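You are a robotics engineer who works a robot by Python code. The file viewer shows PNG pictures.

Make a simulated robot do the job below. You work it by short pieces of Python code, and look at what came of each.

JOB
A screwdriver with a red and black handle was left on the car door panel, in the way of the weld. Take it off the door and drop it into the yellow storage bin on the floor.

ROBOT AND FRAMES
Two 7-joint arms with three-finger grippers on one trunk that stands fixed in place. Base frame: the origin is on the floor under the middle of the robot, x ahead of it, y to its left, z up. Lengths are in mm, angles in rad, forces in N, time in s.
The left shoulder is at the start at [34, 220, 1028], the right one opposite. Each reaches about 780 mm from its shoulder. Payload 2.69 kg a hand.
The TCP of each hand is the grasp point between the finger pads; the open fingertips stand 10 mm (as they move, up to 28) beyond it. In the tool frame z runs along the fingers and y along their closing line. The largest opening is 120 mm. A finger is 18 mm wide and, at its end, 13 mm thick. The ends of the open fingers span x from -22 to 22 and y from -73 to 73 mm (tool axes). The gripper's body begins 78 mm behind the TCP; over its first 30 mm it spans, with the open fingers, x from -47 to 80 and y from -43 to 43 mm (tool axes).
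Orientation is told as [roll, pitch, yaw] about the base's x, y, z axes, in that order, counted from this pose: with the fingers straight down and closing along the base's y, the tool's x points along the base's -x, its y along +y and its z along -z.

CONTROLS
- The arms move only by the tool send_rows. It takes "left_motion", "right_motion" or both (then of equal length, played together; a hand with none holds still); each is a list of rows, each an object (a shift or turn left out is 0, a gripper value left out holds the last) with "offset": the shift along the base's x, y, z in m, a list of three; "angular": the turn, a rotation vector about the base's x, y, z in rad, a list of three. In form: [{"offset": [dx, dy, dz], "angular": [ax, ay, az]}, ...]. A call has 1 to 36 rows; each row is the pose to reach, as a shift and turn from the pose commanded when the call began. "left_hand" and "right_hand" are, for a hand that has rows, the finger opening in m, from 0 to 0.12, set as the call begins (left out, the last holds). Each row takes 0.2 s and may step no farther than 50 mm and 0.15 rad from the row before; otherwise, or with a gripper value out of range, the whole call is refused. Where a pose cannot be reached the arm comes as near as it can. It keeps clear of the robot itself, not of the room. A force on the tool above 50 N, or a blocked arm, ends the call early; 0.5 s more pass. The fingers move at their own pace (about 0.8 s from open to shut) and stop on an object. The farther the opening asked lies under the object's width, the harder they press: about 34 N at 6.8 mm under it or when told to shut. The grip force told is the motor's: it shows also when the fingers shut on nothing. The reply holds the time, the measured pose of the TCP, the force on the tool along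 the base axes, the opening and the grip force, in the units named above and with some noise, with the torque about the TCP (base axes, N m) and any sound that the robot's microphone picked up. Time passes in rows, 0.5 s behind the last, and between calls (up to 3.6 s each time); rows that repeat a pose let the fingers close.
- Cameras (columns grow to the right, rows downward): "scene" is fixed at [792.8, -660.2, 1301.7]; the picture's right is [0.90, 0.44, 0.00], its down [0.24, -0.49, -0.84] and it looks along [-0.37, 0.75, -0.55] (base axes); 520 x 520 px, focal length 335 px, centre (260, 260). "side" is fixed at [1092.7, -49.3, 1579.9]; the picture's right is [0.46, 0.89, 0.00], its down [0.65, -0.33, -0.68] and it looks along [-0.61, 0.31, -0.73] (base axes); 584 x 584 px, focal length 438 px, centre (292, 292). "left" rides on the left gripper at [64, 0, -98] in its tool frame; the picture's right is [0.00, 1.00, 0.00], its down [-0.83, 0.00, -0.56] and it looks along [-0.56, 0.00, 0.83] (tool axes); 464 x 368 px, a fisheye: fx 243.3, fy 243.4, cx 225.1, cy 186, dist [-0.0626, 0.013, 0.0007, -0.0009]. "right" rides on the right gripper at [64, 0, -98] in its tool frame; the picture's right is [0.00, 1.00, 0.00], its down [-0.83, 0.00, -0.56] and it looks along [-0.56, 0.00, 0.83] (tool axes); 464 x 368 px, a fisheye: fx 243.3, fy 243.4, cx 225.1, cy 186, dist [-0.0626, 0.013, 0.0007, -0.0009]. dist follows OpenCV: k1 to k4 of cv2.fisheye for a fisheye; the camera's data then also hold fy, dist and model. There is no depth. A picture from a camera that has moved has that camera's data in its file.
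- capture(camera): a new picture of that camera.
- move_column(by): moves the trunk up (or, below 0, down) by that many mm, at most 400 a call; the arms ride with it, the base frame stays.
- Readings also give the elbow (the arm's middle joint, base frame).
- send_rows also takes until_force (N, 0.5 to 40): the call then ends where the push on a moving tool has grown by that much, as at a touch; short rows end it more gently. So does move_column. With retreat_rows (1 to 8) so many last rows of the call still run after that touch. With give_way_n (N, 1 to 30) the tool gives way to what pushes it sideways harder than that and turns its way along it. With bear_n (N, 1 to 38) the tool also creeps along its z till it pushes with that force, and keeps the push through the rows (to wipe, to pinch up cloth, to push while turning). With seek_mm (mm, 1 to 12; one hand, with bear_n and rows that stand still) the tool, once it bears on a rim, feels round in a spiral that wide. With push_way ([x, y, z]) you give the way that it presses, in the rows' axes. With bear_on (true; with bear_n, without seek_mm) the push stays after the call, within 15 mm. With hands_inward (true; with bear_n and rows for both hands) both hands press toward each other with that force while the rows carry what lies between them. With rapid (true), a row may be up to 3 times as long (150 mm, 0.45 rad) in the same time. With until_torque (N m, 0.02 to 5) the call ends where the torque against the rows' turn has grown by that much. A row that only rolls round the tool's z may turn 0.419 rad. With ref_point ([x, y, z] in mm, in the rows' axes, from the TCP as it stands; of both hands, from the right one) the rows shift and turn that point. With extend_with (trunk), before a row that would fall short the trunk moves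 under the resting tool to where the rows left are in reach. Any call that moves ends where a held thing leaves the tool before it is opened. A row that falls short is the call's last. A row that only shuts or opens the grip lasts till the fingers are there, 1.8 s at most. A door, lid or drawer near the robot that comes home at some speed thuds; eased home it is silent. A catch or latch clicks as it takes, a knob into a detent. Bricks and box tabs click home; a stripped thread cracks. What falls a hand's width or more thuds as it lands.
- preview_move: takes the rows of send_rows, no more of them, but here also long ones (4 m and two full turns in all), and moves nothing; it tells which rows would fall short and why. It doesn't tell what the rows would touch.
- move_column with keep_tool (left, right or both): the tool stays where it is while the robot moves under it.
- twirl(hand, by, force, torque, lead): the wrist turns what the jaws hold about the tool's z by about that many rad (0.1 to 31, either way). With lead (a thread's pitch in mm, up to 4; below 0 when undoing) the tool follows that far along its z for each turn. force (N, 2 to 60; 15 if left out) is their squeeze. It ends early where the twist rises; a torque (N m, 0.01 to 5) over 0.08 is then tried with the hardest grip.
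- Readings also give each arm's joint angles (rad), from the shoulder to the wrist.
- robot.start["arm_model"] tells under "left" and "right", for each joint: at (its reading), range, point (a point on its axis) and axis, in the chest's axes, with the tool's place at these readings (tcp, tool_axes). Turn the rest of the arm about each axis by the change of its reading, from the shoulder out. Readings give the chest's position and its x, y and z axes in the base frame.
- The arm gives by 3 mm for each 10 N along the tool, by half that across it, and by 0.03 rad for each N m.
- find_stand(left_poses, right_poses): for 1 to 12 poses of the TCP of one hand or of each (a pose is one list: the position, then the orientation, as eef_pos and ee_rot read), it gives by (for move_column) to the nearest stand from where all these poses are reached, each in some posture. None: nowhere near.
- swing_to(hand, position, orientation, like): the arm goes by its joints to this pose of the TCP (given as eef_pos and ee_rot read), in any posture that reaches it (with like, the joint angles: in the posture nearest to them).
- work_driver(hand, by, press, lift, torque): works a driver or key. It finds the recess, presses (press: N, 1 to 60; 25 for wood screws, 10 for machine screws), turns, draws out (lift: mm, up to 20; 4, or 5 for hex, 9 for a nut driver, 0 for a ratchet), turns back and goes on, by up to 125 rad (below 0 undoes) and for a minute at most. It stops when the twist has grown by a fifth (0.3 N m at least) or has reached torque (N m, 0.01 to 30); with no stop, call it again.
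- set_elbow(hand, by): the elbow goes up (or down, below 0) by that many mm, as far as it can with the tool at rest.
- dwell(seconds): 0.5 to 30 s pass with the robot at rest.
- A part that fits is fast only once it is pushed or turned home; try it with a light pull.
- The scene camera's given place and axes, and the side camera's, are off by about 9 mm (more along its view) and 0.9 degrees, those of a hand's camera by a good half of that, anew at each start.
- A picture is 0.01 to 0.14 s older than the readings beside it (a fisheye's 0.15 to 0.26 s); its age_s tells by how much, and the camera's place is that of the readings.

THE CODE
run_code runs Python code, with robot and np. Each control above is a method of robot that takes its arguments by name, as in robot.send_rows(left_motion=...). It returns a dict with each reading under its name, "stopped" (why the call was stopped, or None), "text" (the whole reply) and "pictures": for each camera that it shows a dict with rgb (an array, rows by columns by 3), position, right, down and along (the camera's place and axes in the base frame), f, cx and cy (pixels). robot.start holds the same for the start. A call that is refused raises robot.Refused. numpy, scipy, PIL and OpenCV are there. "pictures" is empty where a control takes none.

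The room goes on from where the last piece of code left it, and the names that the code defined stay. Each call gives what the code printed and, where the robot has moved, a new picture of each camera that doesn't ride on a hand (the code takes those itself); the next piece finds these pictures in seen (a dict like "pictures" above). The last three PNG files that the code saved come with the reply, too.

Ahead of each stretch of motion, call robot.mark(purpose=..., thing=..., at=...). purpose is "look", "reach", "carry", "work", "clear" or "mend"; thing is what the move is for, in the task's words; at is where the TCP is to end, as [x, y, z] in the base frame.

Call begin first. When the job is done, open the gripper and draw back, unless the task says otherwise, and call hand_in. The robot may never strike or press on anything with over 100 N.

Request:
begin()

```text
The code runs in /workdir/runs/start0.
t: 0.0
left_eef_pos: [325.6, 414.1, 1159.9]
left_ee_rot: [0.001, -0.003, -0.002]
left_force: [-0.5, -0.2, 0.7]
left_ft_torque: [-0.03, 0.0, 0.01]
left_opening: 120.1
left_finger_force: 0.1
left_joint angles: [2.96, -0.138, -1.262, 1.182, 0.555, -1.869, -1.035]
left_elbow: [184.8, 207.0, 1277.7]
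right_eef_pos: [280.5, 21.8, 1177.0]
right_ee_rot: [0.0, 0.002, -0.001]
right_force: [-0.1, 0.0, 0.4]
right_ft_torque: [-0.01, 0.05, -0.04]
right_opening: 119.7
right_finger_force: 0.2
right_joint angles: [2.96, 0.031, 1.438, 1.119, -0.548, -1.925, 1.21]
right_elbow: [180.1, -201.1, 1282.5]
trunk travel left (down, up): [-393.0, 45.0]
chest position: [14.2, -0.4, 1033.6]
chest axes: [[0.9461, -0.0002, -0.3239], [0.0002, 1.0, 0.0], [0.3239, -0.0001, 0.9461]]
at 0 s; pictures: scene, side
```

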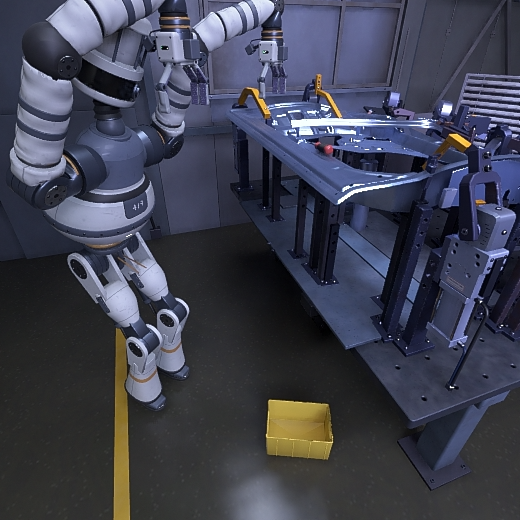

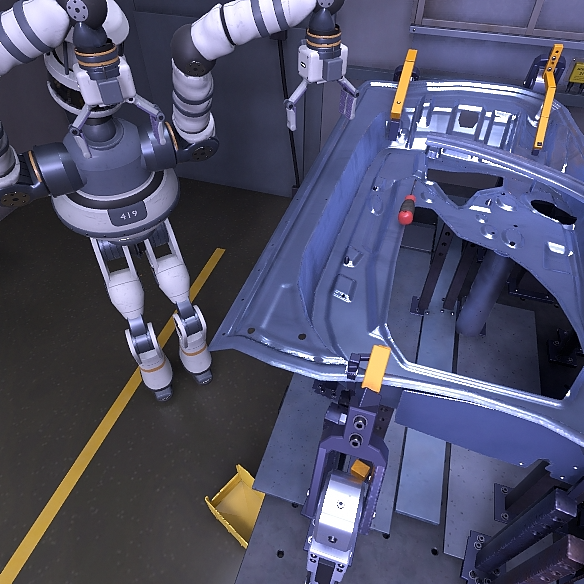

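```python
from PIL import Image
print(robot.start.keys())
P=robot.start['pictures']
for k,v in P.items(): print(k,{a:b for a,b in v.items() if a!='rgb'})
def crop(p,box,s,name):
    im=Image.fromarray(p['rgb']).crop(box); im=im.resize((im.width*s,im.height*s),Image.BICUBIC); im.save(name)
crop(P['scene'],(290,120,370,180),12,'a.png')
crop(P['side'],(370,160,450,240),12,'b.png')
crop(P['scene'],(250,380,350,480),9,'c.png')
print(robot.start['arm_model'])
```

```text
dict_keys(['stopped', 'text', 't', 'left_eef_pos', 'left_ee_rot', 'left_force', 'left_ft_torque', 'left_opening', 'left_finger_force', 'left_joint angles', 'left_elbow', 'right_eef_pos', 'right_ee_rot', 'right_force', 'right_ft_torque', 'right_opening', 'right_finger_force', 'right_joint angles', 'right_elbow', 'trunk travel left (down, up)', 'chest position', 'chest axes', 'pictures', 'arm_model'])
scene {'position': array([ 792.8, -660.2, 1301.7]), 'right': array([0.8991, 0.4376, 0.    ]), 'down': array([ 0.2387, -0.4903, -0.8382]), 'along': array([-0.3668,  0.7537, -0.5453]), 'f': 334.7, 'cx': 260.0, 'cy': 260.0, 'age_s': 0.015}
right {'position': array([ 216.3,   22.3, 1273.7]), 'right': array([-4.5e-03,  1.0e+00, -2.0e-04]), 'down': array([0.8313, 0.0038, 0.5558]), 'along': array([ 0.5558,  0.0024, -0.8313]), 'f': 243.3, 'cx': 225.1, 'cy': 186.0, 'fy': 243.4, 'dist': array([-0.0626,  0.013 ,  0.0007, -0.0009]), 'model': 'fisheye', 'age_s': 0.18}
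left {'position': array([ 261.3,  415.3, 1259.6]), 'right': array([5.3e-03, 1.0e+00, 1.0e-04]), 'down': array([ 0.8307, -0.0044,  0.5567]), 'along': array([ 0.5567, -0.0029, -0.8307]), 'f': 243.3, 'cx': 225.1, 'cy': 186.0, 'fy': 243.4, 'dist': array([-0.0626,  0.013 ,  0.0007, -0.0009]), 'model': 'fisheye', 'age_s': 0.208}
side {'position': array([1092.7,  -49.3, 1579.9]), 'right': array([0.4554, 0.8903, 0.    ]), 'down': array([ 0.6506, -0.3328, -0.6826]), 'along': array([-0.6077,  0.3109, -0.7308]), 'f': 438.1, 'cx': 292.0, 'cy': 292.0, 'age_s': 0.019}
{'left': {'at': [2.96008, -0.13753, -1.26222, 1.18176, 0.55432, -1.86942, -1.03568], 'range': [[-1.15192, 2.96706], [-0.40143, 2.56563], [-2.56563, 2.56563], [0.03491, 2.51327], [-2.86234, 2.86234], [-2.00713, 2.00713], [-3.00197, 3.00197]], 'point': [[20.0, 154.2, 0.0], [20.0, 220.2, 0.0], [35.6, 208.2, 85.1], [81.2, 207.0, 285.8], [113.9, 263.9, 348.2], [180.8, 414.0, 428.2], [198.7, 414.1, 376.1]], 'axis': [[0.0, -1.0, 0.0], [-0.9836, 0.0, 0.1806], [-0.1789, 0.1371, -0.9743], [-0.9296, 0.3008, 0.213], [-0.366, -0.8213, -0.4376], [0.8132, -0.511, 0.2787], [-0.3248, -0.0009, 0.9458]], 'slides': [False, False, False, False, False, False, False], 'tcp': [252.4, 414.2, 219.7], 'tool_axes': [[-0.9458, 0.0011, -0.3248], [0.0007, 1.0, 0.0012], [0.3248, 0.0009, -0.9458]]}, 'right': {'at': [2.96043, 0.03089, 1.43867, 1.11806, -0.54768, -1.92545, 1.21004], 'range': [[-1.15192, 2.96706], [-0.40143, 2.56563], [-2.56563, 2.56563], [0.03491, 2.51327], [-2.86234, 2.86234], [-2.00713, 2.00713], [-3.00197, 3.00197]], 'point': [[20.0, -154.2, 0.0], [20.0, -220.2, 0.0], [35.7, -222.9, 85.9], [76.3, -201.1, 286.5], [96.4, -138.7, 348.9], [133.0, 21.7, 428.6], [150.8, 21.7, 376.5]], 'axis': [[0.0, -1.0, 0.0], [0.9836, 0.0, -0.1802], [0.1801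, -0.0308, 0.9832], [-0.9743, 0.1317, 0.1826], [0.2003, 0.8775, 0.4358], [0.8854, -0.3526, 0.303], [0.3239, 0.0001, -0.9461]], 'slides': [False, False, False, False, False, False, False], 'tcp': [204.4, 21.7, 220.0], 'tool_axes': [[-0.9461, -0.0004, -0.3239], [-0.0005, 1.0, 0.0], [0.3239, 0.0001, -0.9461]]}}
at 0 s; pictures: a.png, b.png, c.png
```

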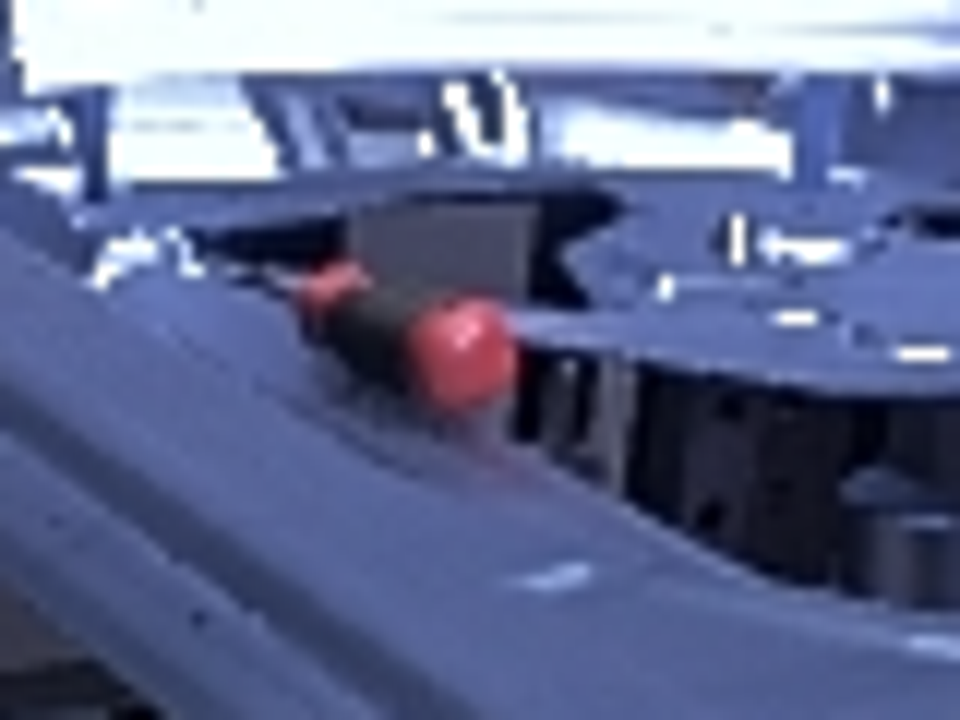

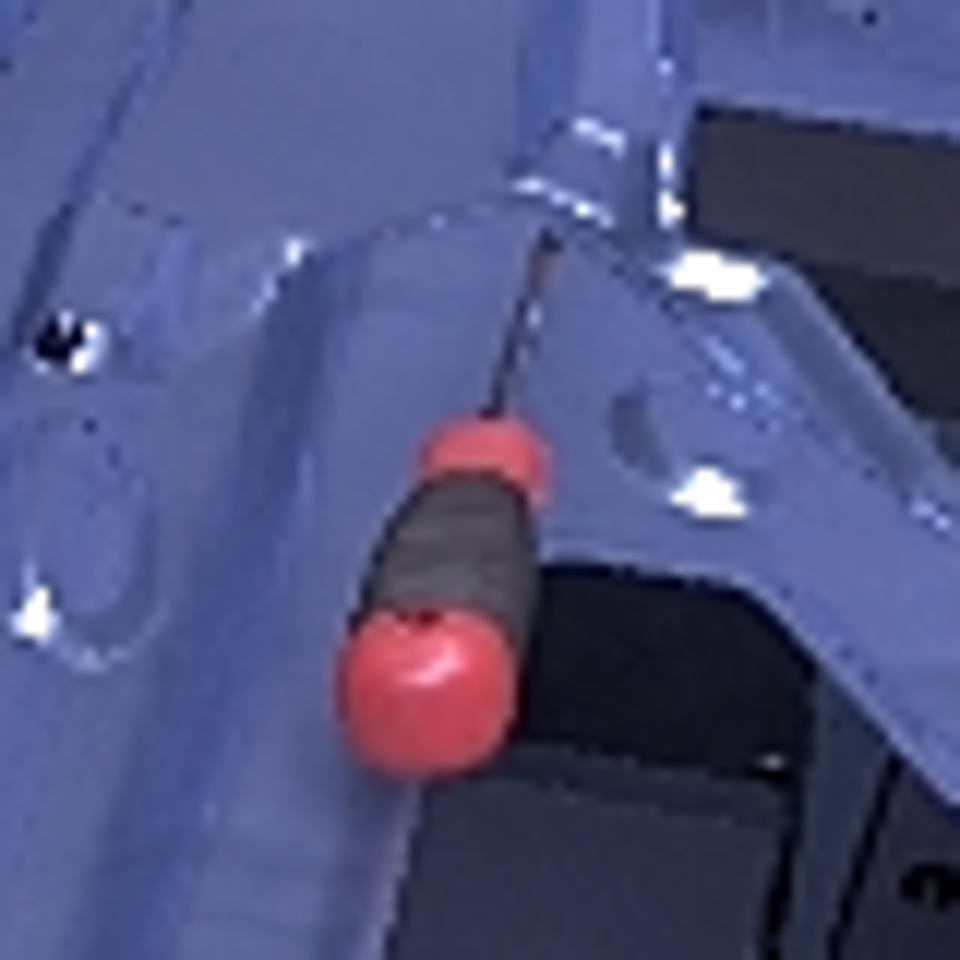

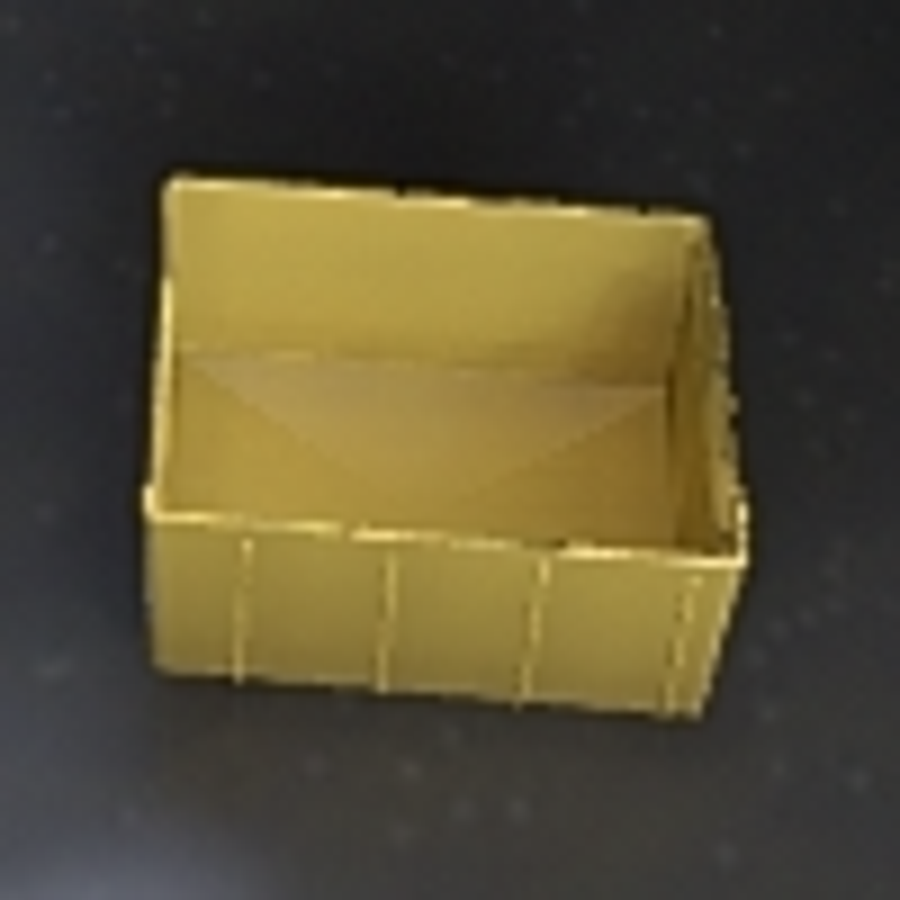

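```python
import cv2
def ray(p,u,v):
    if p.get('model')=='fisheye':
        K=np.array([[p['f'],0,p['cx']],[0,p['fy'],p['cy']],[0,0,1.]])
        x,y=cv2.fisheye.undistortPoints(np.array([[[u,v]]],float),K,np.array(p['dist'],float))[0,0]
    else: x,y=(u-p['cx'])/p['f'],(v-p['cy'])/p['f']
    d=x*np.array(p['right'])+y*np.array(p['down'])+np.array(p['along']); return np.array(p['position'],float),d/np.linalg.norm(d)
def proj(p,X):
    d=np.array(X,float)-p['position']; c=np.array([d@p['right'],d@p['down'],d@p['along']])
    if p.get('model')=='fisheye':
        r=np.hypot(c[0],c[1]); th=np.arctan2(r,c[2]); k=p['dist']; td=th*(1+k[0]*th**2+k[1]*th**4+k[2]*th**6+k[3]*th**8)
        return np.array([p['cx']+p['f']*td*c[0]/r,p['cy']+p['fy']*td*c[1]/r])
    return np.array([p['cx']+p['f']*c[0]/c[2],p['cy']+p['f']*c[1]/c[2]])
def tri(*rs):
    A=np.zeros((3,3));b=np.zeros(3)
    for o,d in rs:
        M=np.eye(3)-np.outer(d,d);A+=M;b+=M@o
    X=np.linalg.solve(A,b); return X.round(1),[round(float(np.linalg.norm(np.cross(X-o,d))),1) for o,d in rs]
def atz(r,z): o,d=r; return (o+d*(z-o[2])/d[2]).round(1)
sc,sd=P['scene'],P['side']
print('butt',tri(ray(sc,290+463/12,120+352/12),ray(sd,370+428/12,160+690/12)))
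print('neck',tri(ray(sc,290+335/12,120+295/12),ray(sd,370+485/12,160+470/12)))
print('tip',tri(ray(sc,290+205/12,120+258/12),ray(sd,370+548/12,160+235/12)))
for u,v in [(160,670),(705,718)]: print('bin bottom',atz(ray(sc,250+u/9,380+v/9),0))
for z in (100,120,140):
  print(z,[atz(ray(sc,250+u/9,380+v/9),z) for u,v in [(172,180),(708,218),(745,560),(150,515)]])
crop(sd,(190,450,290,560),8,'c.png')
crop(P['left'],(0,0,464,368),2,'a.png');crop(P['right'],(0,0,464,368),2,'b.png')
```

```text
butt (array([485.4, 549.1, 972.2]), [10.0, 10.0])
neck (array([427.8, 607.4, 968.6]), [10.8, 10.8])
tip (array([357.5, 681.8, 958.4]), [8.2, 8.2])
bin bottom [531.5 -56.1   0. ]
bin bottom [742.1  25.    0. ]
100 [array([467.6,  91.6, 100. ]), array([687.4, 177.9, 100. ]), array([743.2,  37.9, 100. ]), array([522.5, -49.3, 100. ])]
120 [array([473. ,  79.1, 120. ]), array([689.2, 164. , 120. ]), array([744. ,  26.3, 120. ]), array([527. , -59.5, 120. ])]
140 [array([478.4,  66.6, 140. ]), array([690.9, 150. , 140. ]), array([744.9,  14.7, 140. ]), array([531.5, -69.7, 140. ])]
at 0 s; pictures: c.png, a.png, b.png
```

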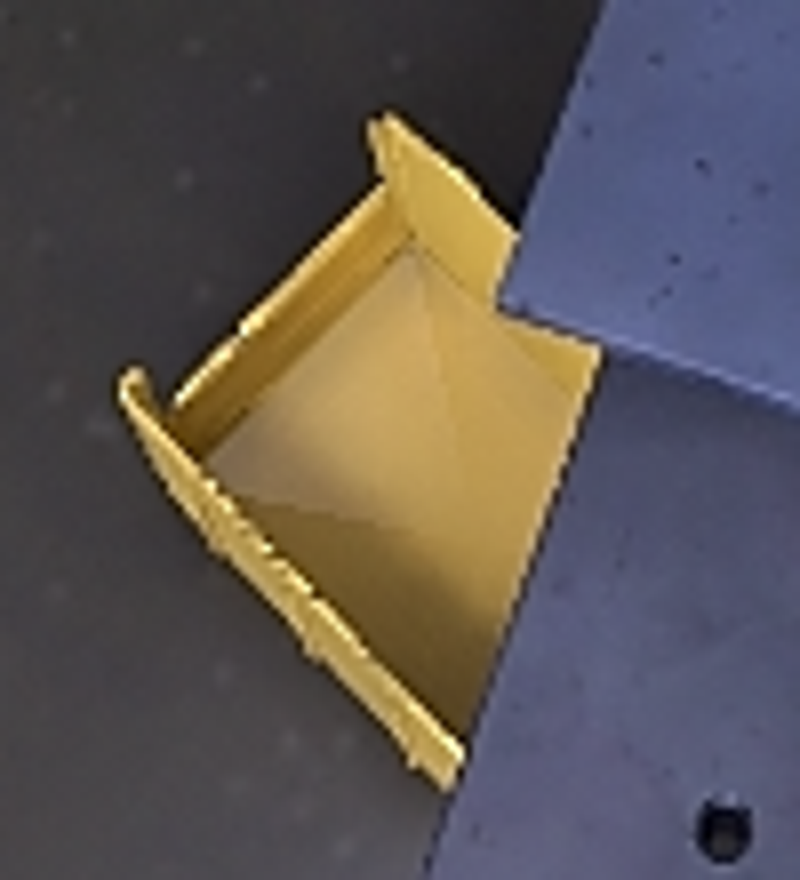

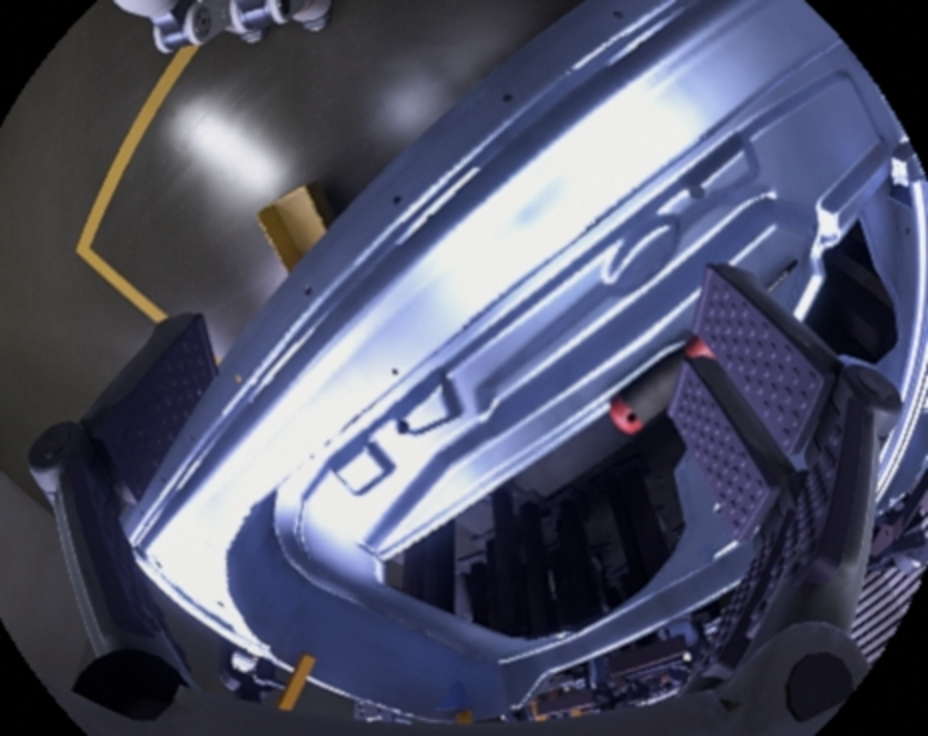

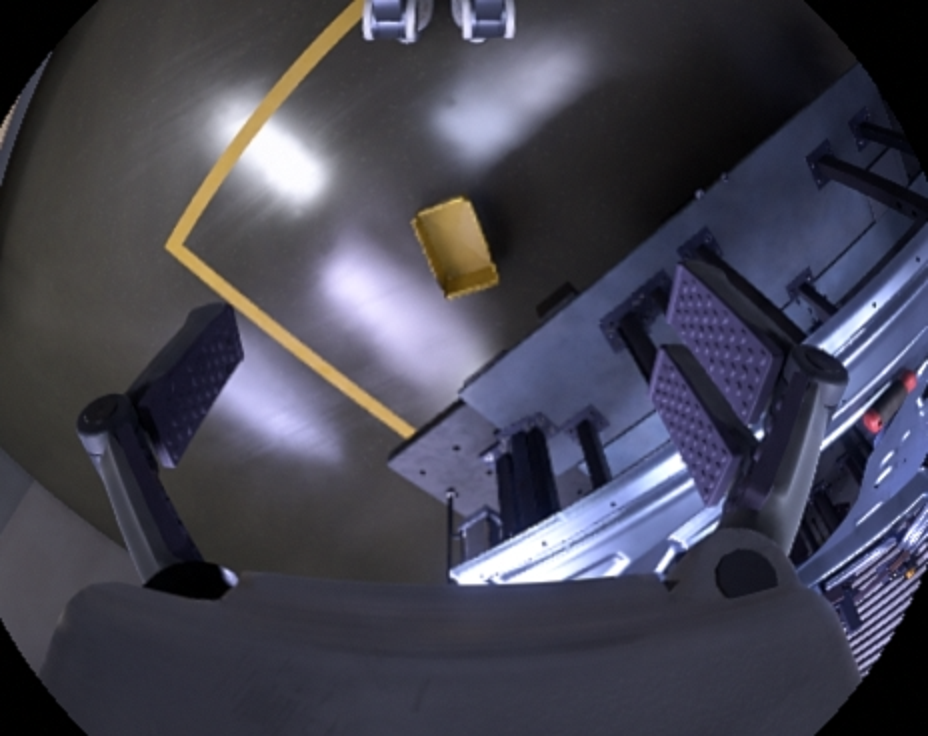

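```python
L0,R0=P['left'],P['right']
crop(L0,(295,120,415,230),8,'a.png');crop(R0,(195,90,265,160),12,'b.png');crop(R0,(414,175,464,230),14,'c.png')
```

```text
at 0 s; pictures: a.png, b.png, c.png
```

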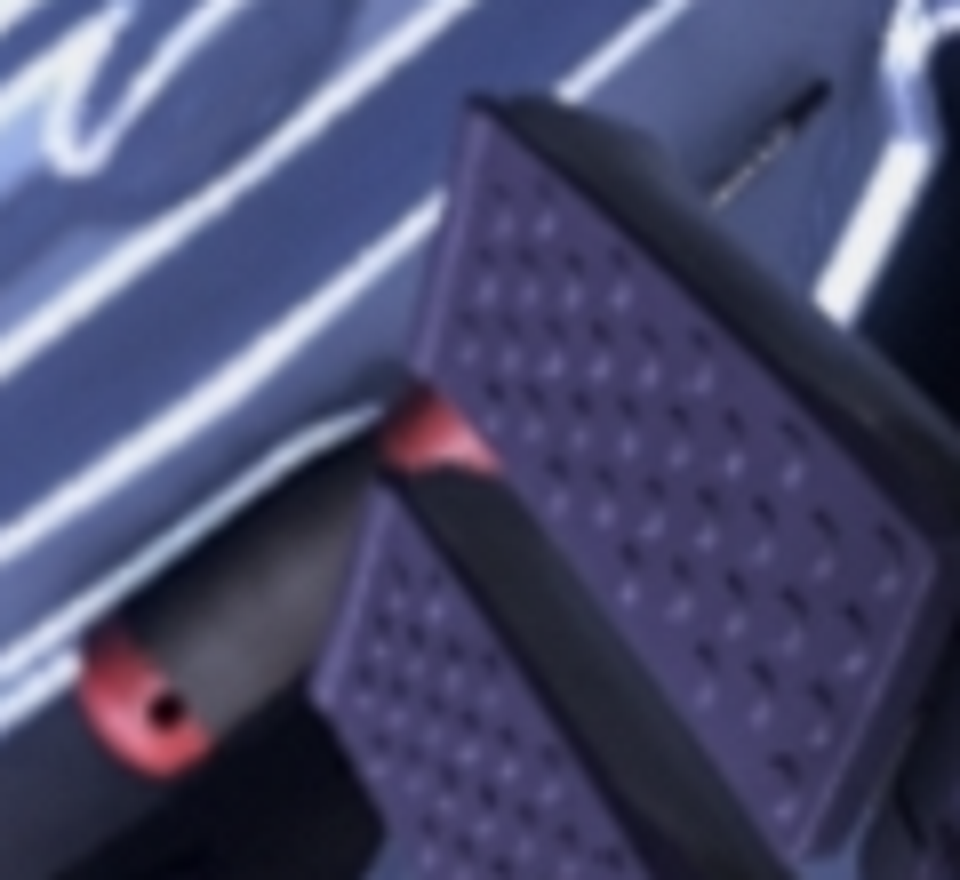

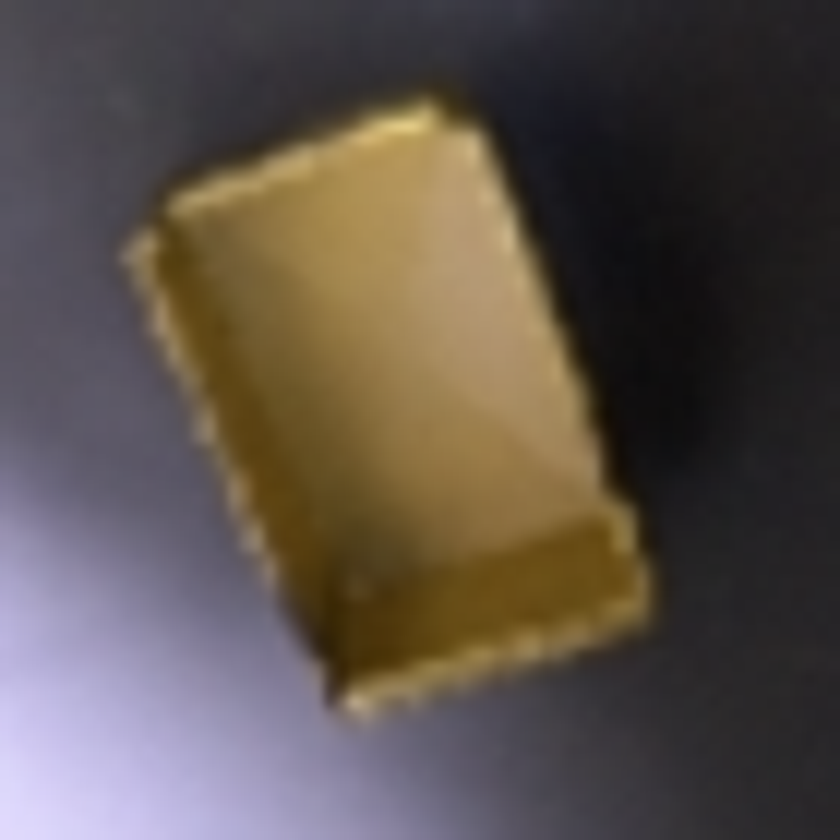

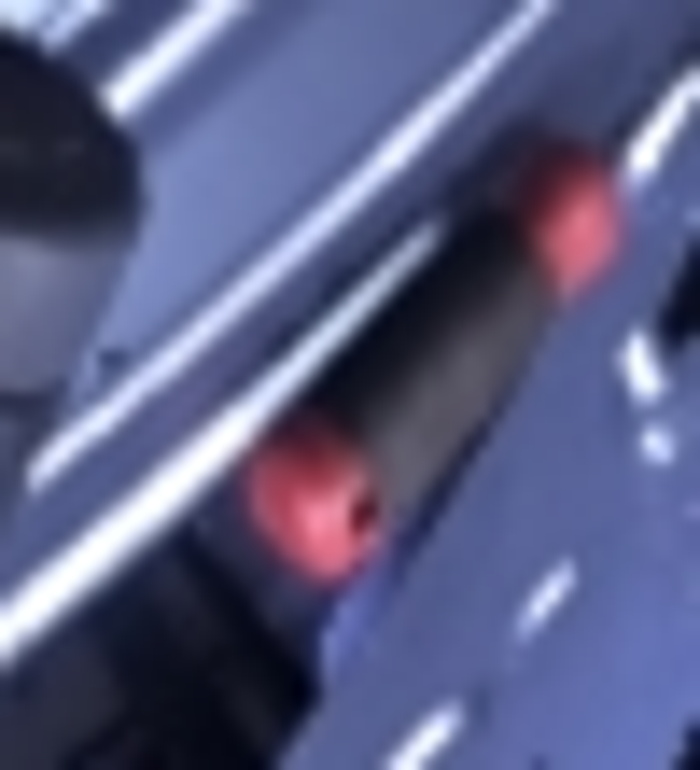

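```python
from scipy.optimize import least_squares
from scipy.spatial.transform import Rotation as Rot
cams={'sc':sc,'sd':sd,'L':L0,'R':R0}
obs={
'butt':{'sc':(290+463/12,120+352/12),'sd':(370+428/12,160+690/12),'L':(295+150/8,120+700/8),'R':(414+315/14,175+503/14)},
'hole':{'sd':(370+422/12,160+615/12),'L':(295+167/8,120+710/8),'R':(414+365/14,175+517/14)},
'neck':{'sc':(290+335/12,120+295/12),'sd':(370+485/12,160+473/12),'L':(295+445/8,120+448/8),'R':(414+568/14,175+225/14)},
'tip':{'sd':(370+550/12,160+232/12),'L':(295+828/8,120+85/8)},
'b1':{'sc':(250+172/9,380+180/9),'sd':(190+385/8,450+120/8),'R':(195+475/12,90+130/12)},
'b2':{'sc':(250+708/9,380+218/9),'R':(195+650/12,90+612/12)},
'b3':{'sc':(250+745/9,380+560/9),'R':(195+345/12,90+712/12)},
'b4':{'sc':(250+150/9,380+515/9),'sd':(190+128/8,450+385/8),'R':(195+135/12,90+255/12)},
'corner':{'sc':(338,203),'sd':(210,349),'L':(66,272),'R':(225,287)},
}
def adj(p,x):
    q=dict(p);R=Rot.from_rotvec(x[3:]).as_matrix();q['position']=p['position']+x[:3]
    for k in('right','down','along'):q[k]=R@p[k]
    return q
for n,o in obs.items(): print(n,tri(*[ray(cams[c],*uv) for c,uv in o.items()]))
def ba(cams,obs):
    cn=list(cams);pn=list(obs)
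    x0=np.concatenate([np.zeros(6*len(cn))]+[tri(*[ray(cams[c],*uv) for c,uv in obs[n].items()])[0] for n in pn])
    def un(x): return {c:adj(cams[c],x[6*i:6*i+6]) for i,c in enumerate(cn)},dict(zip(pn,x[6*len(cn):].reshape(-1,3)))
    def f(x):
        C,X=un(x);r=[]
        for i,c in enumerate(cn):
            s=1 if c in('sc','sd') else .55
            r+=list(x[6*i:6*i+3]/(6*s))+list(x[6*i+3:6*i+6]/(.01*s))
        for n in pn:
            for c,uv in obs[n].items(): r+=list((proj(C[c],X[n])-uv)/0.8)
        return np.array(r)
    s=least_squares(f,x0,loss='soft_l1',x_scale='jac');C,X=un(s.x)
    print(s.x[:6*len(cn)].reshape(-1,6).round(3))
    for n in pn: print(n,X[n].round(1),{c:(proj(C[c],X[n])-uv).round(1).tolist() for c,uv in obs[n].items()})
    return C,X
C,X=ba(cams,obs)
crop(sd,(180,40,584,440),2,'a.png');crop(sc,(200,60,520,400),3,'b.png')
```

```text
butt (array([488.6, 548.5, 974.1]), [11.4, 9.1, 7.1, 4.4])
hole (array([487.6, 552. , 981. ]), [3.8, 4.7, 1.2])
neck (array([432.5, 603.4, 970.8]), [12.9, 9.8, 5.8, 4.9])
tip (array([356.7, 694.1, 951.4]), [6.4, 6.4])
b1 (array([490.7,  62.1, 135.7]), [13.7, 16.9, 6.3])
b2 (array([693.2, 143.9, 151.2]), [1.9, 1.9])
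b3 (array([746.2,  16.4, 139.9]), [2.0, 2.0])
b4 (array([543. , -71.2, 134.2]), [12.8, 13.2, 3.9])
corner (array([ 659.5,   28.3, 1002.5]), [12.4, 7.2, 17.2, 7.9])
[[ 6.730e+00  3.500e-02 -2.970e+00 -2.000e-03 -8.000e-03 -6.000e-03]
 [-5.060e-01 -2.570e-01 -2.010e+00  7.000e-03  2.000e-03 -1.000e-03]
 [-3.873e+00 -1.008e+00 -8.470e-01  0.000e+00  2.000e-03 -1.900e-02]
 [ 1.426e+00  1.086e+00  2.956e+00 -2.000e-03 -5.000e-03  2.000e-03]]
butt [494.2 551.  971.3] {'sc': [-0.2, -0.2], 'sd': [0.1, 0.1], 'L': [-0.0, 0.0], 'R': [-0.1, -0.1]}
hole [487.1 550.1 983.9] {'sd': [-0.6, 0.2], 'L': [0.4, 0.3], 'R': [-0.1, -0.2]}
neck [437.9 607.4 967.3] {'sc': [0.0, 0.1], 'sd': [-0.4, 0.3], 'L': [0.3, 0.0], 'R': [0.1, 0.2]}
tip [357.8 693.3 955.7] {'sd': [0.8, -0.7], 'L': [-0.7, -0.2]}
b1 [500.   64.  133.4] {'sc': [0.0, 0.3], 'sd': [0.5, -0.5], 'R': [-0.7, 0.2]}
b2 [711.9 147.4 134.2] {'sc': [-0.1, 0.1], 'R': [0.1, 0.1]}
b3 [764.9  17.2 125.9] {'sc': [-0.1, 0.0], 'R': [0.1, 0.1]}
b4 [551.2 -68.5 131.1] {'sc': [0.2, -0.3], 'sd': [-0.3, 0.3], 'R': [0.1, -0.5]}
corner [ 662.1   26.1 1001.5] {'sc': [0.2, 0.2], 'sd': [0.1, -0.0], 'L': [-0.5, -0.8], 'R': [0.3, 0.6]}
at 0 s; pictures: a.png, b.png
```

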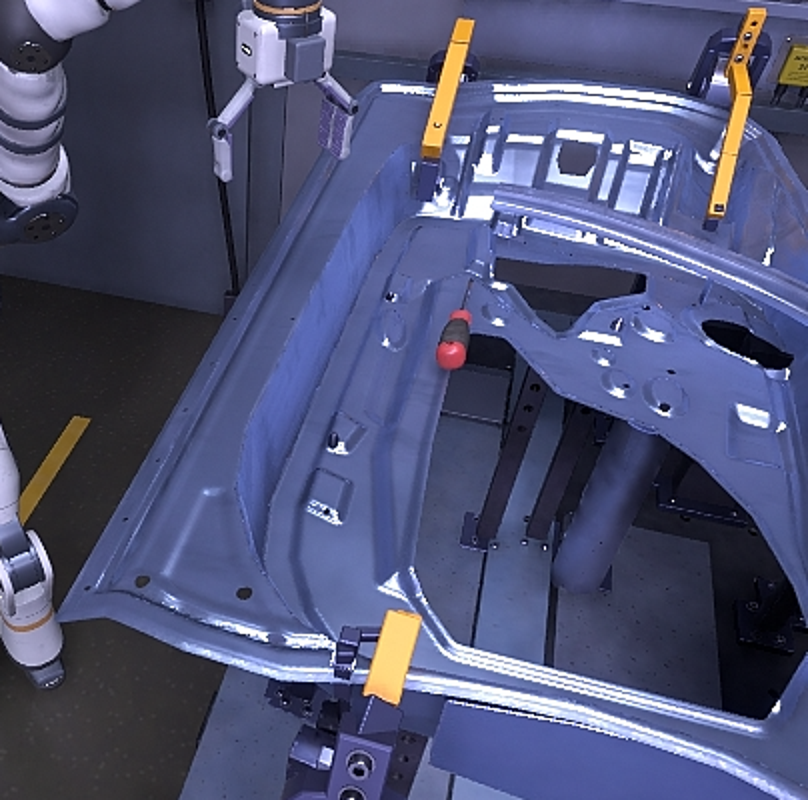

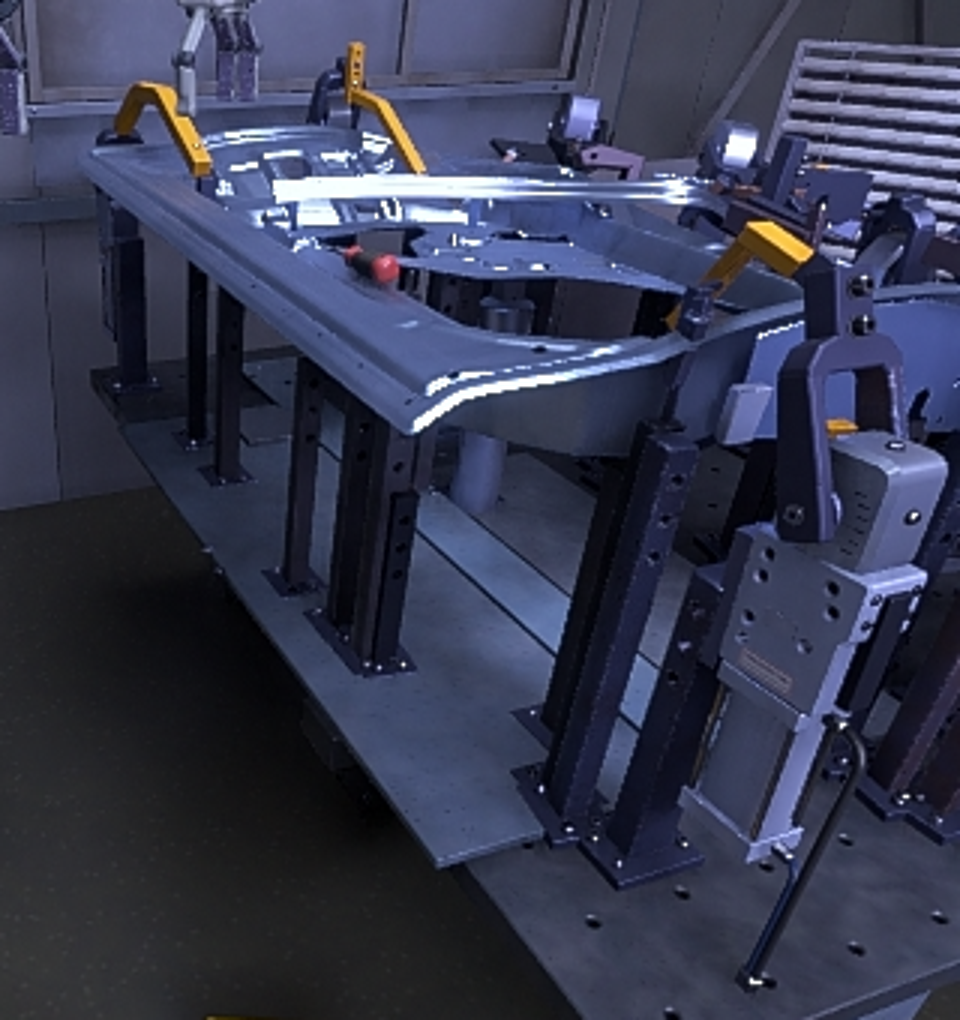

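```python
def T(**kw): return tri(*[ray(C[c],*uv) for c,uv in kw.items()])
print('plate corner',T(sc=(200+441/3,60+862/3),sd=(190+500/8,450+302/8),R=(229,195.5)))
print('table corner',T(sc=(413,422),R=(194,231)))
print('door far corner',T(sc=(200+85/3,60+155/3),sd=(180+375/2,40+84/2)))
for uv in [(66,272),(100,205),(125,160),(145,135),(170,110),(200,80),(250,35),(290,0)]: print('door edge',atz(ray(C['L'],*uv),1001))
print('post',T(sc=(200+370/3,60+665/3),R=(316,160)))
crop(R0,(180,20,464,320),3,'a.png')
for z in (150,200,250,300,400):
  for yaw in (-1.2,-.6,0,.77,1.95):
    for pit in (0,):
        try: r=robot.find_stand(left_poses=[[590,25,z,0,pit,yaw]])
        except Exception as e: r=str(e)
        print(z,yaw,r if not isinstance(r,dict) else r['text'])
print(robot.find_stand(left_poses=[[466,579,970,0,0,-.8]]))
```

```text
plate corner (array([740.6,  39.3, 568.8]), [3.2, 1.7, 2.5])
table corner (array([ 933.6, -103.6,  555.9]), [0.3, 0.3])
door far corner (array([ -84.6,  831.2, 1015.1]), [6.4, 6.4])
door edge [ 666.   25. 1001.]
door edge [ 459.2  219.4 1001. ]
door edge [ 386.3  283.6 1001. ]
door edge [ 354.6  317.5 1001. ]
door edge [ 326.5  351.6 1001. ]
door edge [ 294.6  387.1 1001. ]
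door edge [ 245.3  440.1 1001. ]
door edge [ 200.3  482.9 1001. ]
post (array([589.4, 343.1, 551.4]), [4.8, 4.8])
150 -1.2 by: None
150 -0.6 by: None
150 0 by: None
150 0.77 by: None
150 1.95 by: None
200 -1.2 by: None
200 -0.6 by: None
200 0 by: None
200 0.77 by: None
200 1.95 by: None
250 -1.2 by: None
250 -0.6 by: None
250 0 by: None
250 0.77 by: None
250 1.95 by: None
300 -1.2 by: None
300 -0.6 by: None
300 0 by: None
300 0.77 by: None
300 1.95 by: None
400 -1.2 by: -300.0
400 -0.6 by: -300.0
400 0 by: -300.0
400 0.77 by: None
400 1.95 by: -300.0
{'stopped': None, 'text': 'by: None', 'by': None, 'pictures': {}}
at 0 s; pictures: scene, side, a.png
```

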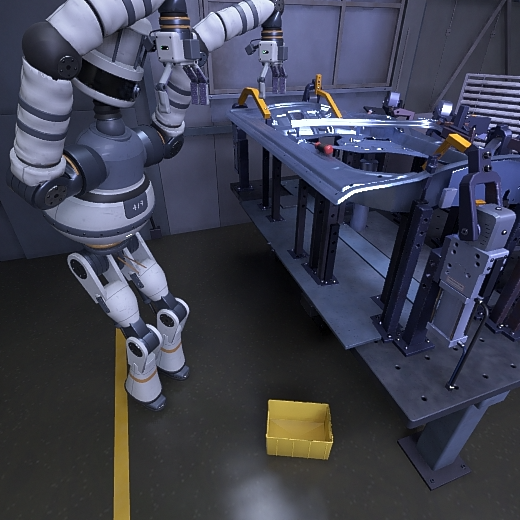

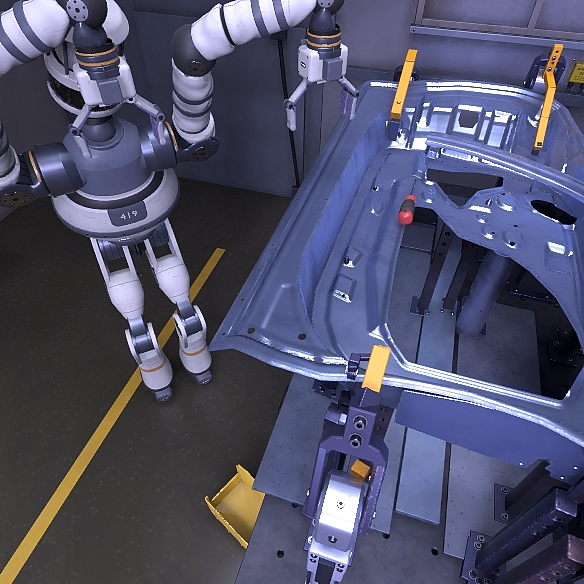

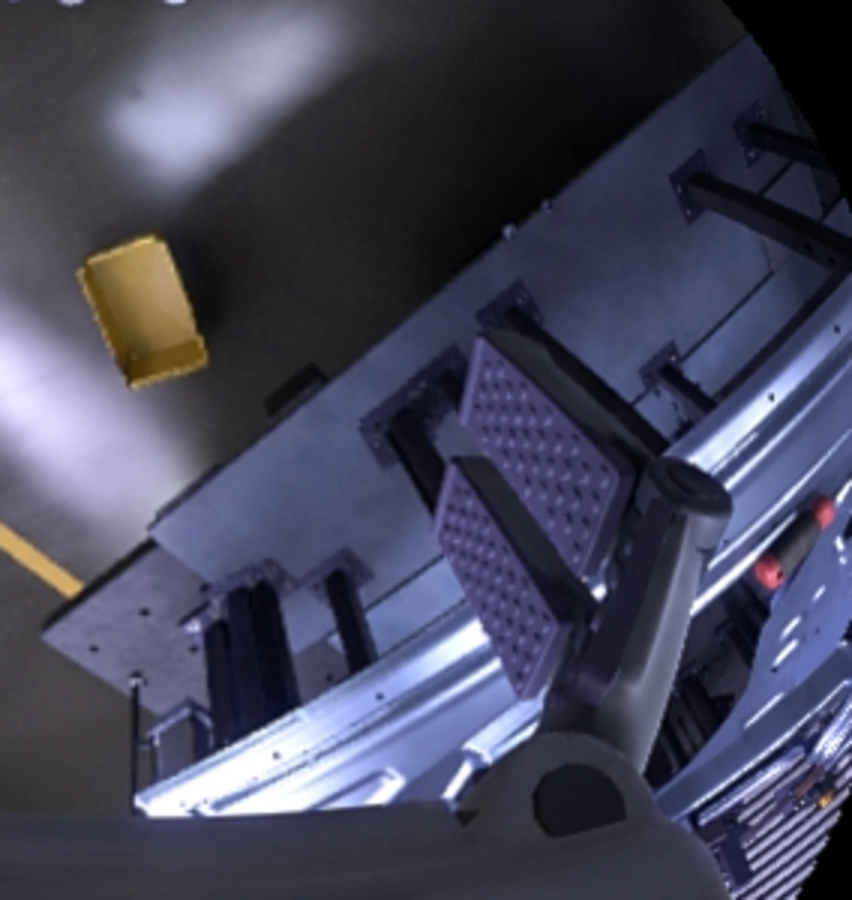

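```python
import time
R0m=np.diag([-1.,1,-1])
def rpy2R(r): return Rot.from_euler('xyz',r).as_matrix()@R0m
def R2rpy(R): return Rot.from_matrix(R@R0m).as_euler('xyz')
def frame(z,x):
    z=np.array(z,float);z/=np.linalg.norm(z);x=np.array(x,float);x=x-z*(x@z);x/=np.linalg.norm(x);return np.c_[x,np.cross(z,x),z]
def fs(p,R): return robot.find_stand(left_poses=[list(map(float,p))+list(map(float,R2rpy(R)))])['by']
ax=X['tip']-X['butt'];print(np.linalg.norm(ax));ax/=np.linalg.norm(ax);print(ax)
out=np.array([ax[1],-ax[0],0]);out/=np.linalg.norm(out)
t0=time.time()
for th in (6,9,12,15,20):
    t=np.radians(th);R=frame(out*np.sin(t)+[0,0,-np.cos(t)],ax)
    print(th,fs([466,579,984],R),fs([455,568,1060],R),time.time()-t0)
bd=np.array([np.cos(.377),np.sin(.377),0])
for th in (0,20,35,50):
  for sg in (-1,1):
    t=np.radians(th);R=frame(bd*np.sin(t)+[0,0,-np.cos(t)],sg*bd)
    print(th,sg,[(z,fs([620,35,z],R)) for z in (180,220,260,300,340,380)],time.time()-t0)
```

```text
197.6943957467483
[-0.68982812  0.71964981 -0.07900201]
6 None None 0.19335389137268066
9 None None 0.3858497142791748
12 None None 0.5796341896057129
15 0.0 None 0.7770195007324219
20 0.0 0.0 0.9711625576019287
0 -1 [(180, None), (220, None), (260, None), (300, None), (340, None), (380, None)] 1.5559635162353516
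0 1 [(180, None), (220, None), (260, None), (300, None), (340, None), (380, None)] 2.142437219619751
20 -1 [(180, None), (220, None), (260, None), (300, -300.0), (340, -300.0), (380, None)] 2.738445520401001
20 1 [(180, None), (220, None), (260, None), (300, -300.0), (340, None), (380, None)] 3.326646327972412
35 -1 [(180, None), (220, None), (260, None), (300, None), (340, None), (380, None)] 3.9229352474212646
35 1 [(180, None), (220, None), (260, -300.0), (300, -300.0), (340, -300.0), (380, -300.0)] 4.519633531570435
50 -1 [(180, None), (220, None), (260, -300.0), (300, -300.0), (340, None), (380, None)] 5.099399566650391
50 1 [(180, None), (220, None), (260, -300.0), (300, -300.0), (340, -300.0), (380, -300.0)] 5.695943593978882
at 0 s; pictures: scene, side
```

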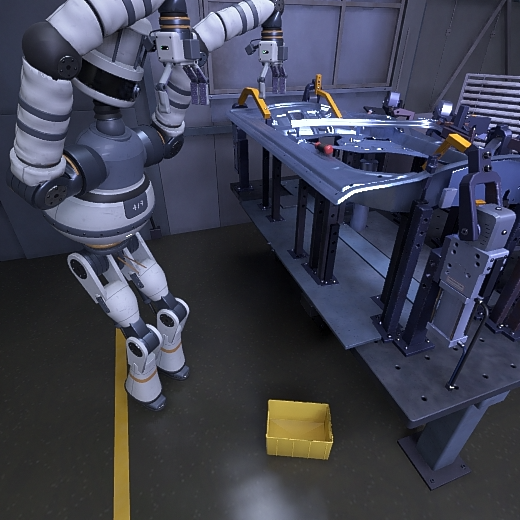

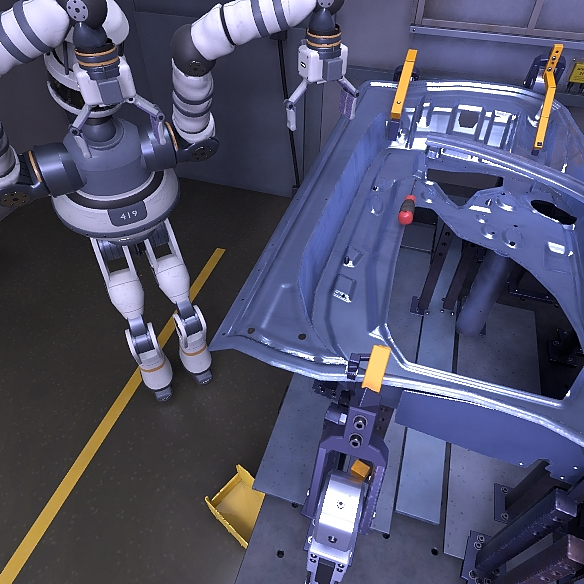

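```python
AM=robot.start['arm_model']
def fk(h,q,cp,cR):
    m=AM[h];R=np.eye(3);t=np.zeros(3);pts=[]
    for i in range(7):
        p=np.array(m['point'][i]);a=np.array(m['axis'][i]);pts.append(R@p+t)
        Ri=Rot.from_rotvec(a/np.linalg.norm(a)*(q[i]-m['at'][i])).as_matrix()
        t=R@(p-Ri@p)+t;R=R@Ri
    return cp+cR@(R@np.array(m['tcp'])+t),cR@R@np.array(m['tool_axes']).T,cp+np.array(pts)@cR.T
S=robot.start
cp0=np.array(S['chest position']);cR0=np.array(S['chest axes']).T
print(fk('left',S['left_joint angles'],cp0,cR0))
W=[]
for d in [(0,.2,-1),(.5,0,-.87),(.75,-.3,-.6),(-.3,.3,-.9),(.3,.6,-.7),(.7,.2,-.7),(.3,.1,-1)]:
    d=np.array(d,float);d/=np.linalg.norm(d);R=frame(d,[-1,0,0]);c=np.array([150,220,700.])
    res=[(r,fs(c+d*r,R)) for r in range(660,900,15)]
    ok=[x for x in res if x[1] is not None]
    print(d.round(2),ok[-2:]);
    if ok: W.append(c+d*(ok[-1][0]+7-220.5))
W=np.array(W)
s=least_squares(lambda x:np.linalg.norm(W-[x[0],220,x[1]],axis=1)-560,[150,700]);print(s.x,s.fun)
def rows_to(p0,R0_,poses):
    return [{'offset':((np.array(p)-p0)/1000).tolist(),'angular':Rot.from_matrix(R@R0_.T).as_rotvec().tolist()} for p,R in poses]
pL=np.array(S['left_eef_pos']);RL=rpy2R(S['left_ee_rot'])
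for th in (10,12,14,16):
    t=np.radians(th);R=frame(out*np.sin(t)+[0,0,-np.cos(t)],ax)
    g=np.array([463,576,984.])
    print(th,robot.preview_move(left_motion=rows_to(pL,RL,[(g-R[:,2]*70,R),(g,R)]))['text'])
```

```text
(array([ 324.47234025,  413.56535898, 1159.68228343]), array([[-1.00002336,  0.0010705 ,  0.00154007],
       [ 0.00114196,  0.99999981,  0.00106659],
       [-0.0015399 ,  0.00104603, -1.00002323]]), array([[  33.15284   ,  153.796     , 1027.122     ],
       [  33.16604   ,  219.796     , 1027.122     ],
       [  75.48995308,  207.74370738, 1102.57395744],
       [ 183.65735745,  206.41598972, 1277.6740883 ],
       [ 234.84343514,  263.2826197 , 1326.11604848],
       [ 324.13432136,  413.32864068, 1380.13518264],
       [ 324.22693631,  413.43781202, 1325.045622  ]]))
[ 0.    0.2  -0.98] [(720, -300.0), (735, -300.0)]
[ 0.5   0.   -0.87] [(705, -300.0), (720, -300.0)]
[ 0.75 -0.3  -0.6 ] [(690, -300.0), (705, -300.0)]
[-0.3  0.3 -0.9] [(735, -300.0), (750, -300.0)]
[ 0.31  0.62 -0.72] [(705, -300.0), (720, -300.0)]
[ 0.69  0.2  -0.69] [(690, -300.0), (705, -300.0)]
[ 0.29  0.1  -0.95] [(705, -300.0), (720, -300.0)]
[ 92.44583046 737.83437522] [ 1.60583585  8.82921349 -2.62957807 -2.61604593 -5.92617792 -2.05166394
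  0.80792702]
10 every row is in reach
12 every row is in reach
14 every row is in reach
16 every row is in reach
at 0 s; pictures: scene, side
```

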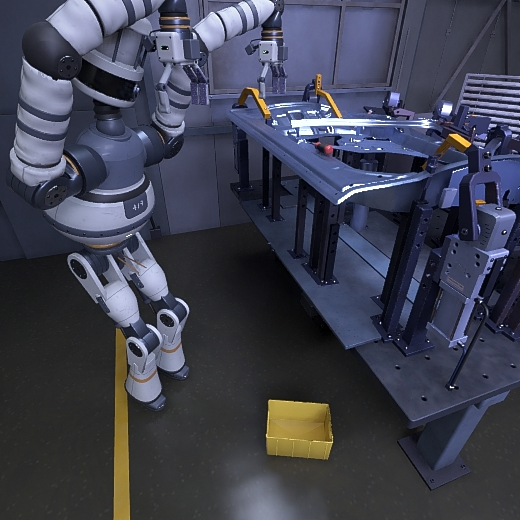

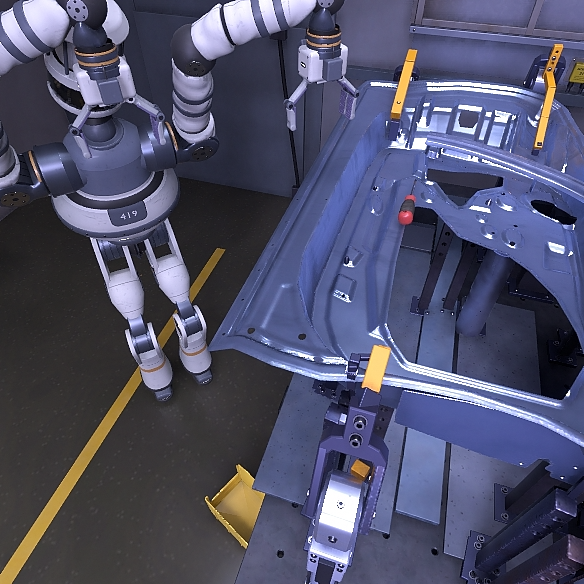

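```python
from scipy.interpolate import PchipInterpolator, CubicSpline
from scipy.spatial.transform import Slerp
def path(way,n):
    # way: list of (p,R); smooth, eased path in n rows
    ps=np.array([w[0] for w in way],float);Rs=Rot.from_matrix([w[1] for w in way])
    d=np.linalg.norm(np.diff(ps,axis=0),axis=1)+1e-3;s=np.r_[0,np.cumsum(d)]/d.sum()
    v=np.minimum(1,np.minimum(np.arange(n)+.7,n-np.arange(n)-.4)/min(3,n/2));u=np.clip(np.cumsum(v)/v.sum(),0,1);s[-1]=1
    pp=PchipInterpolator(s,ps)(u);rr=Slerp(s,Rs)(u).as_matrix()
    return list(zip(pp,rr))
def show(r):
    print(r['text'])
t=np.radians(13);Rg=frame(out*np.sin(t)+[0,0,-np.cos(t)],ax)
hc=X['butt']+ax*35
g=hc-Rg[:,2]*17
pre=g-Rg[:,2]*60
print(hc,g,pre)
rows=rows_to(pL,RL,path([(pL,RL),(pre,Rg)],9))
pv=robot.preview_move(left_motion=rows)['text'];print(pv)
if pv.startswith('every'):
    robot.mark(purpose='reach',thing='screwdriver with a red and black handle',at=g.round().tolist())
    r=robot.send_rows(left_motion=rows,left_hand=0.064);show(r)
    cmdL=(pre,Rg)
    L1=robot.capture(camera='left')['pictures']['left'];crop(L1,(0,0,464,368),3,'a.png')
```

```text
[470.02847911 576.19783334 968.50342755] [467.26778872 573.5515437  985.06771865] [ 457.52417559  564.21169788 1043.52992254]
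every row is in reach
t: 2.4
left_eef_pos: [457.4, 565.3, 1044.4]
left_ee_rot: [0.222, -0.006, -0.79]
left_force: [0.9, 0.1, -0.6]
left_ft_torque: [-0.02, -0.03, 0.03]
left_opening: 64.5
left_finger_force: 0.0
left_joint angles: [2.655, 0.347, -0.969, 0.665, 0.513, -1.48, -1.642]
left_elbow: [238.3, 340.1, 1197.6]
right_eef_pos: [280.4, 21.9, 1177.1]
right_ee_rot: [0.0, 0.002, -0.001]
right_force: [-0.2, -0.1, 0.9]
right_ft_torque: [-0.02, 0.0, 0.0]
right_opening: 119.7
right_finger_force: 0.1
right_joint angles: [2.96, 0.031, 1.438, 1.119, -0.548, -1.925, 1.21]
right_elbow: [180.1, -201.1, 1282.5]
left joints allow a turn about the tool's z of: [1.396, -4.712]
trunk travel left (down, up): [-393.0, 45.0]
chest position: [14.2, -0.4, 1033.7]
chest axes: [[0.9461, 0.0, -0.3238], [0.0, 1.0, 0.0], [0.3238, 0.0, 0.9461]]
at 2 s; pictures: scene, side, a.png
```

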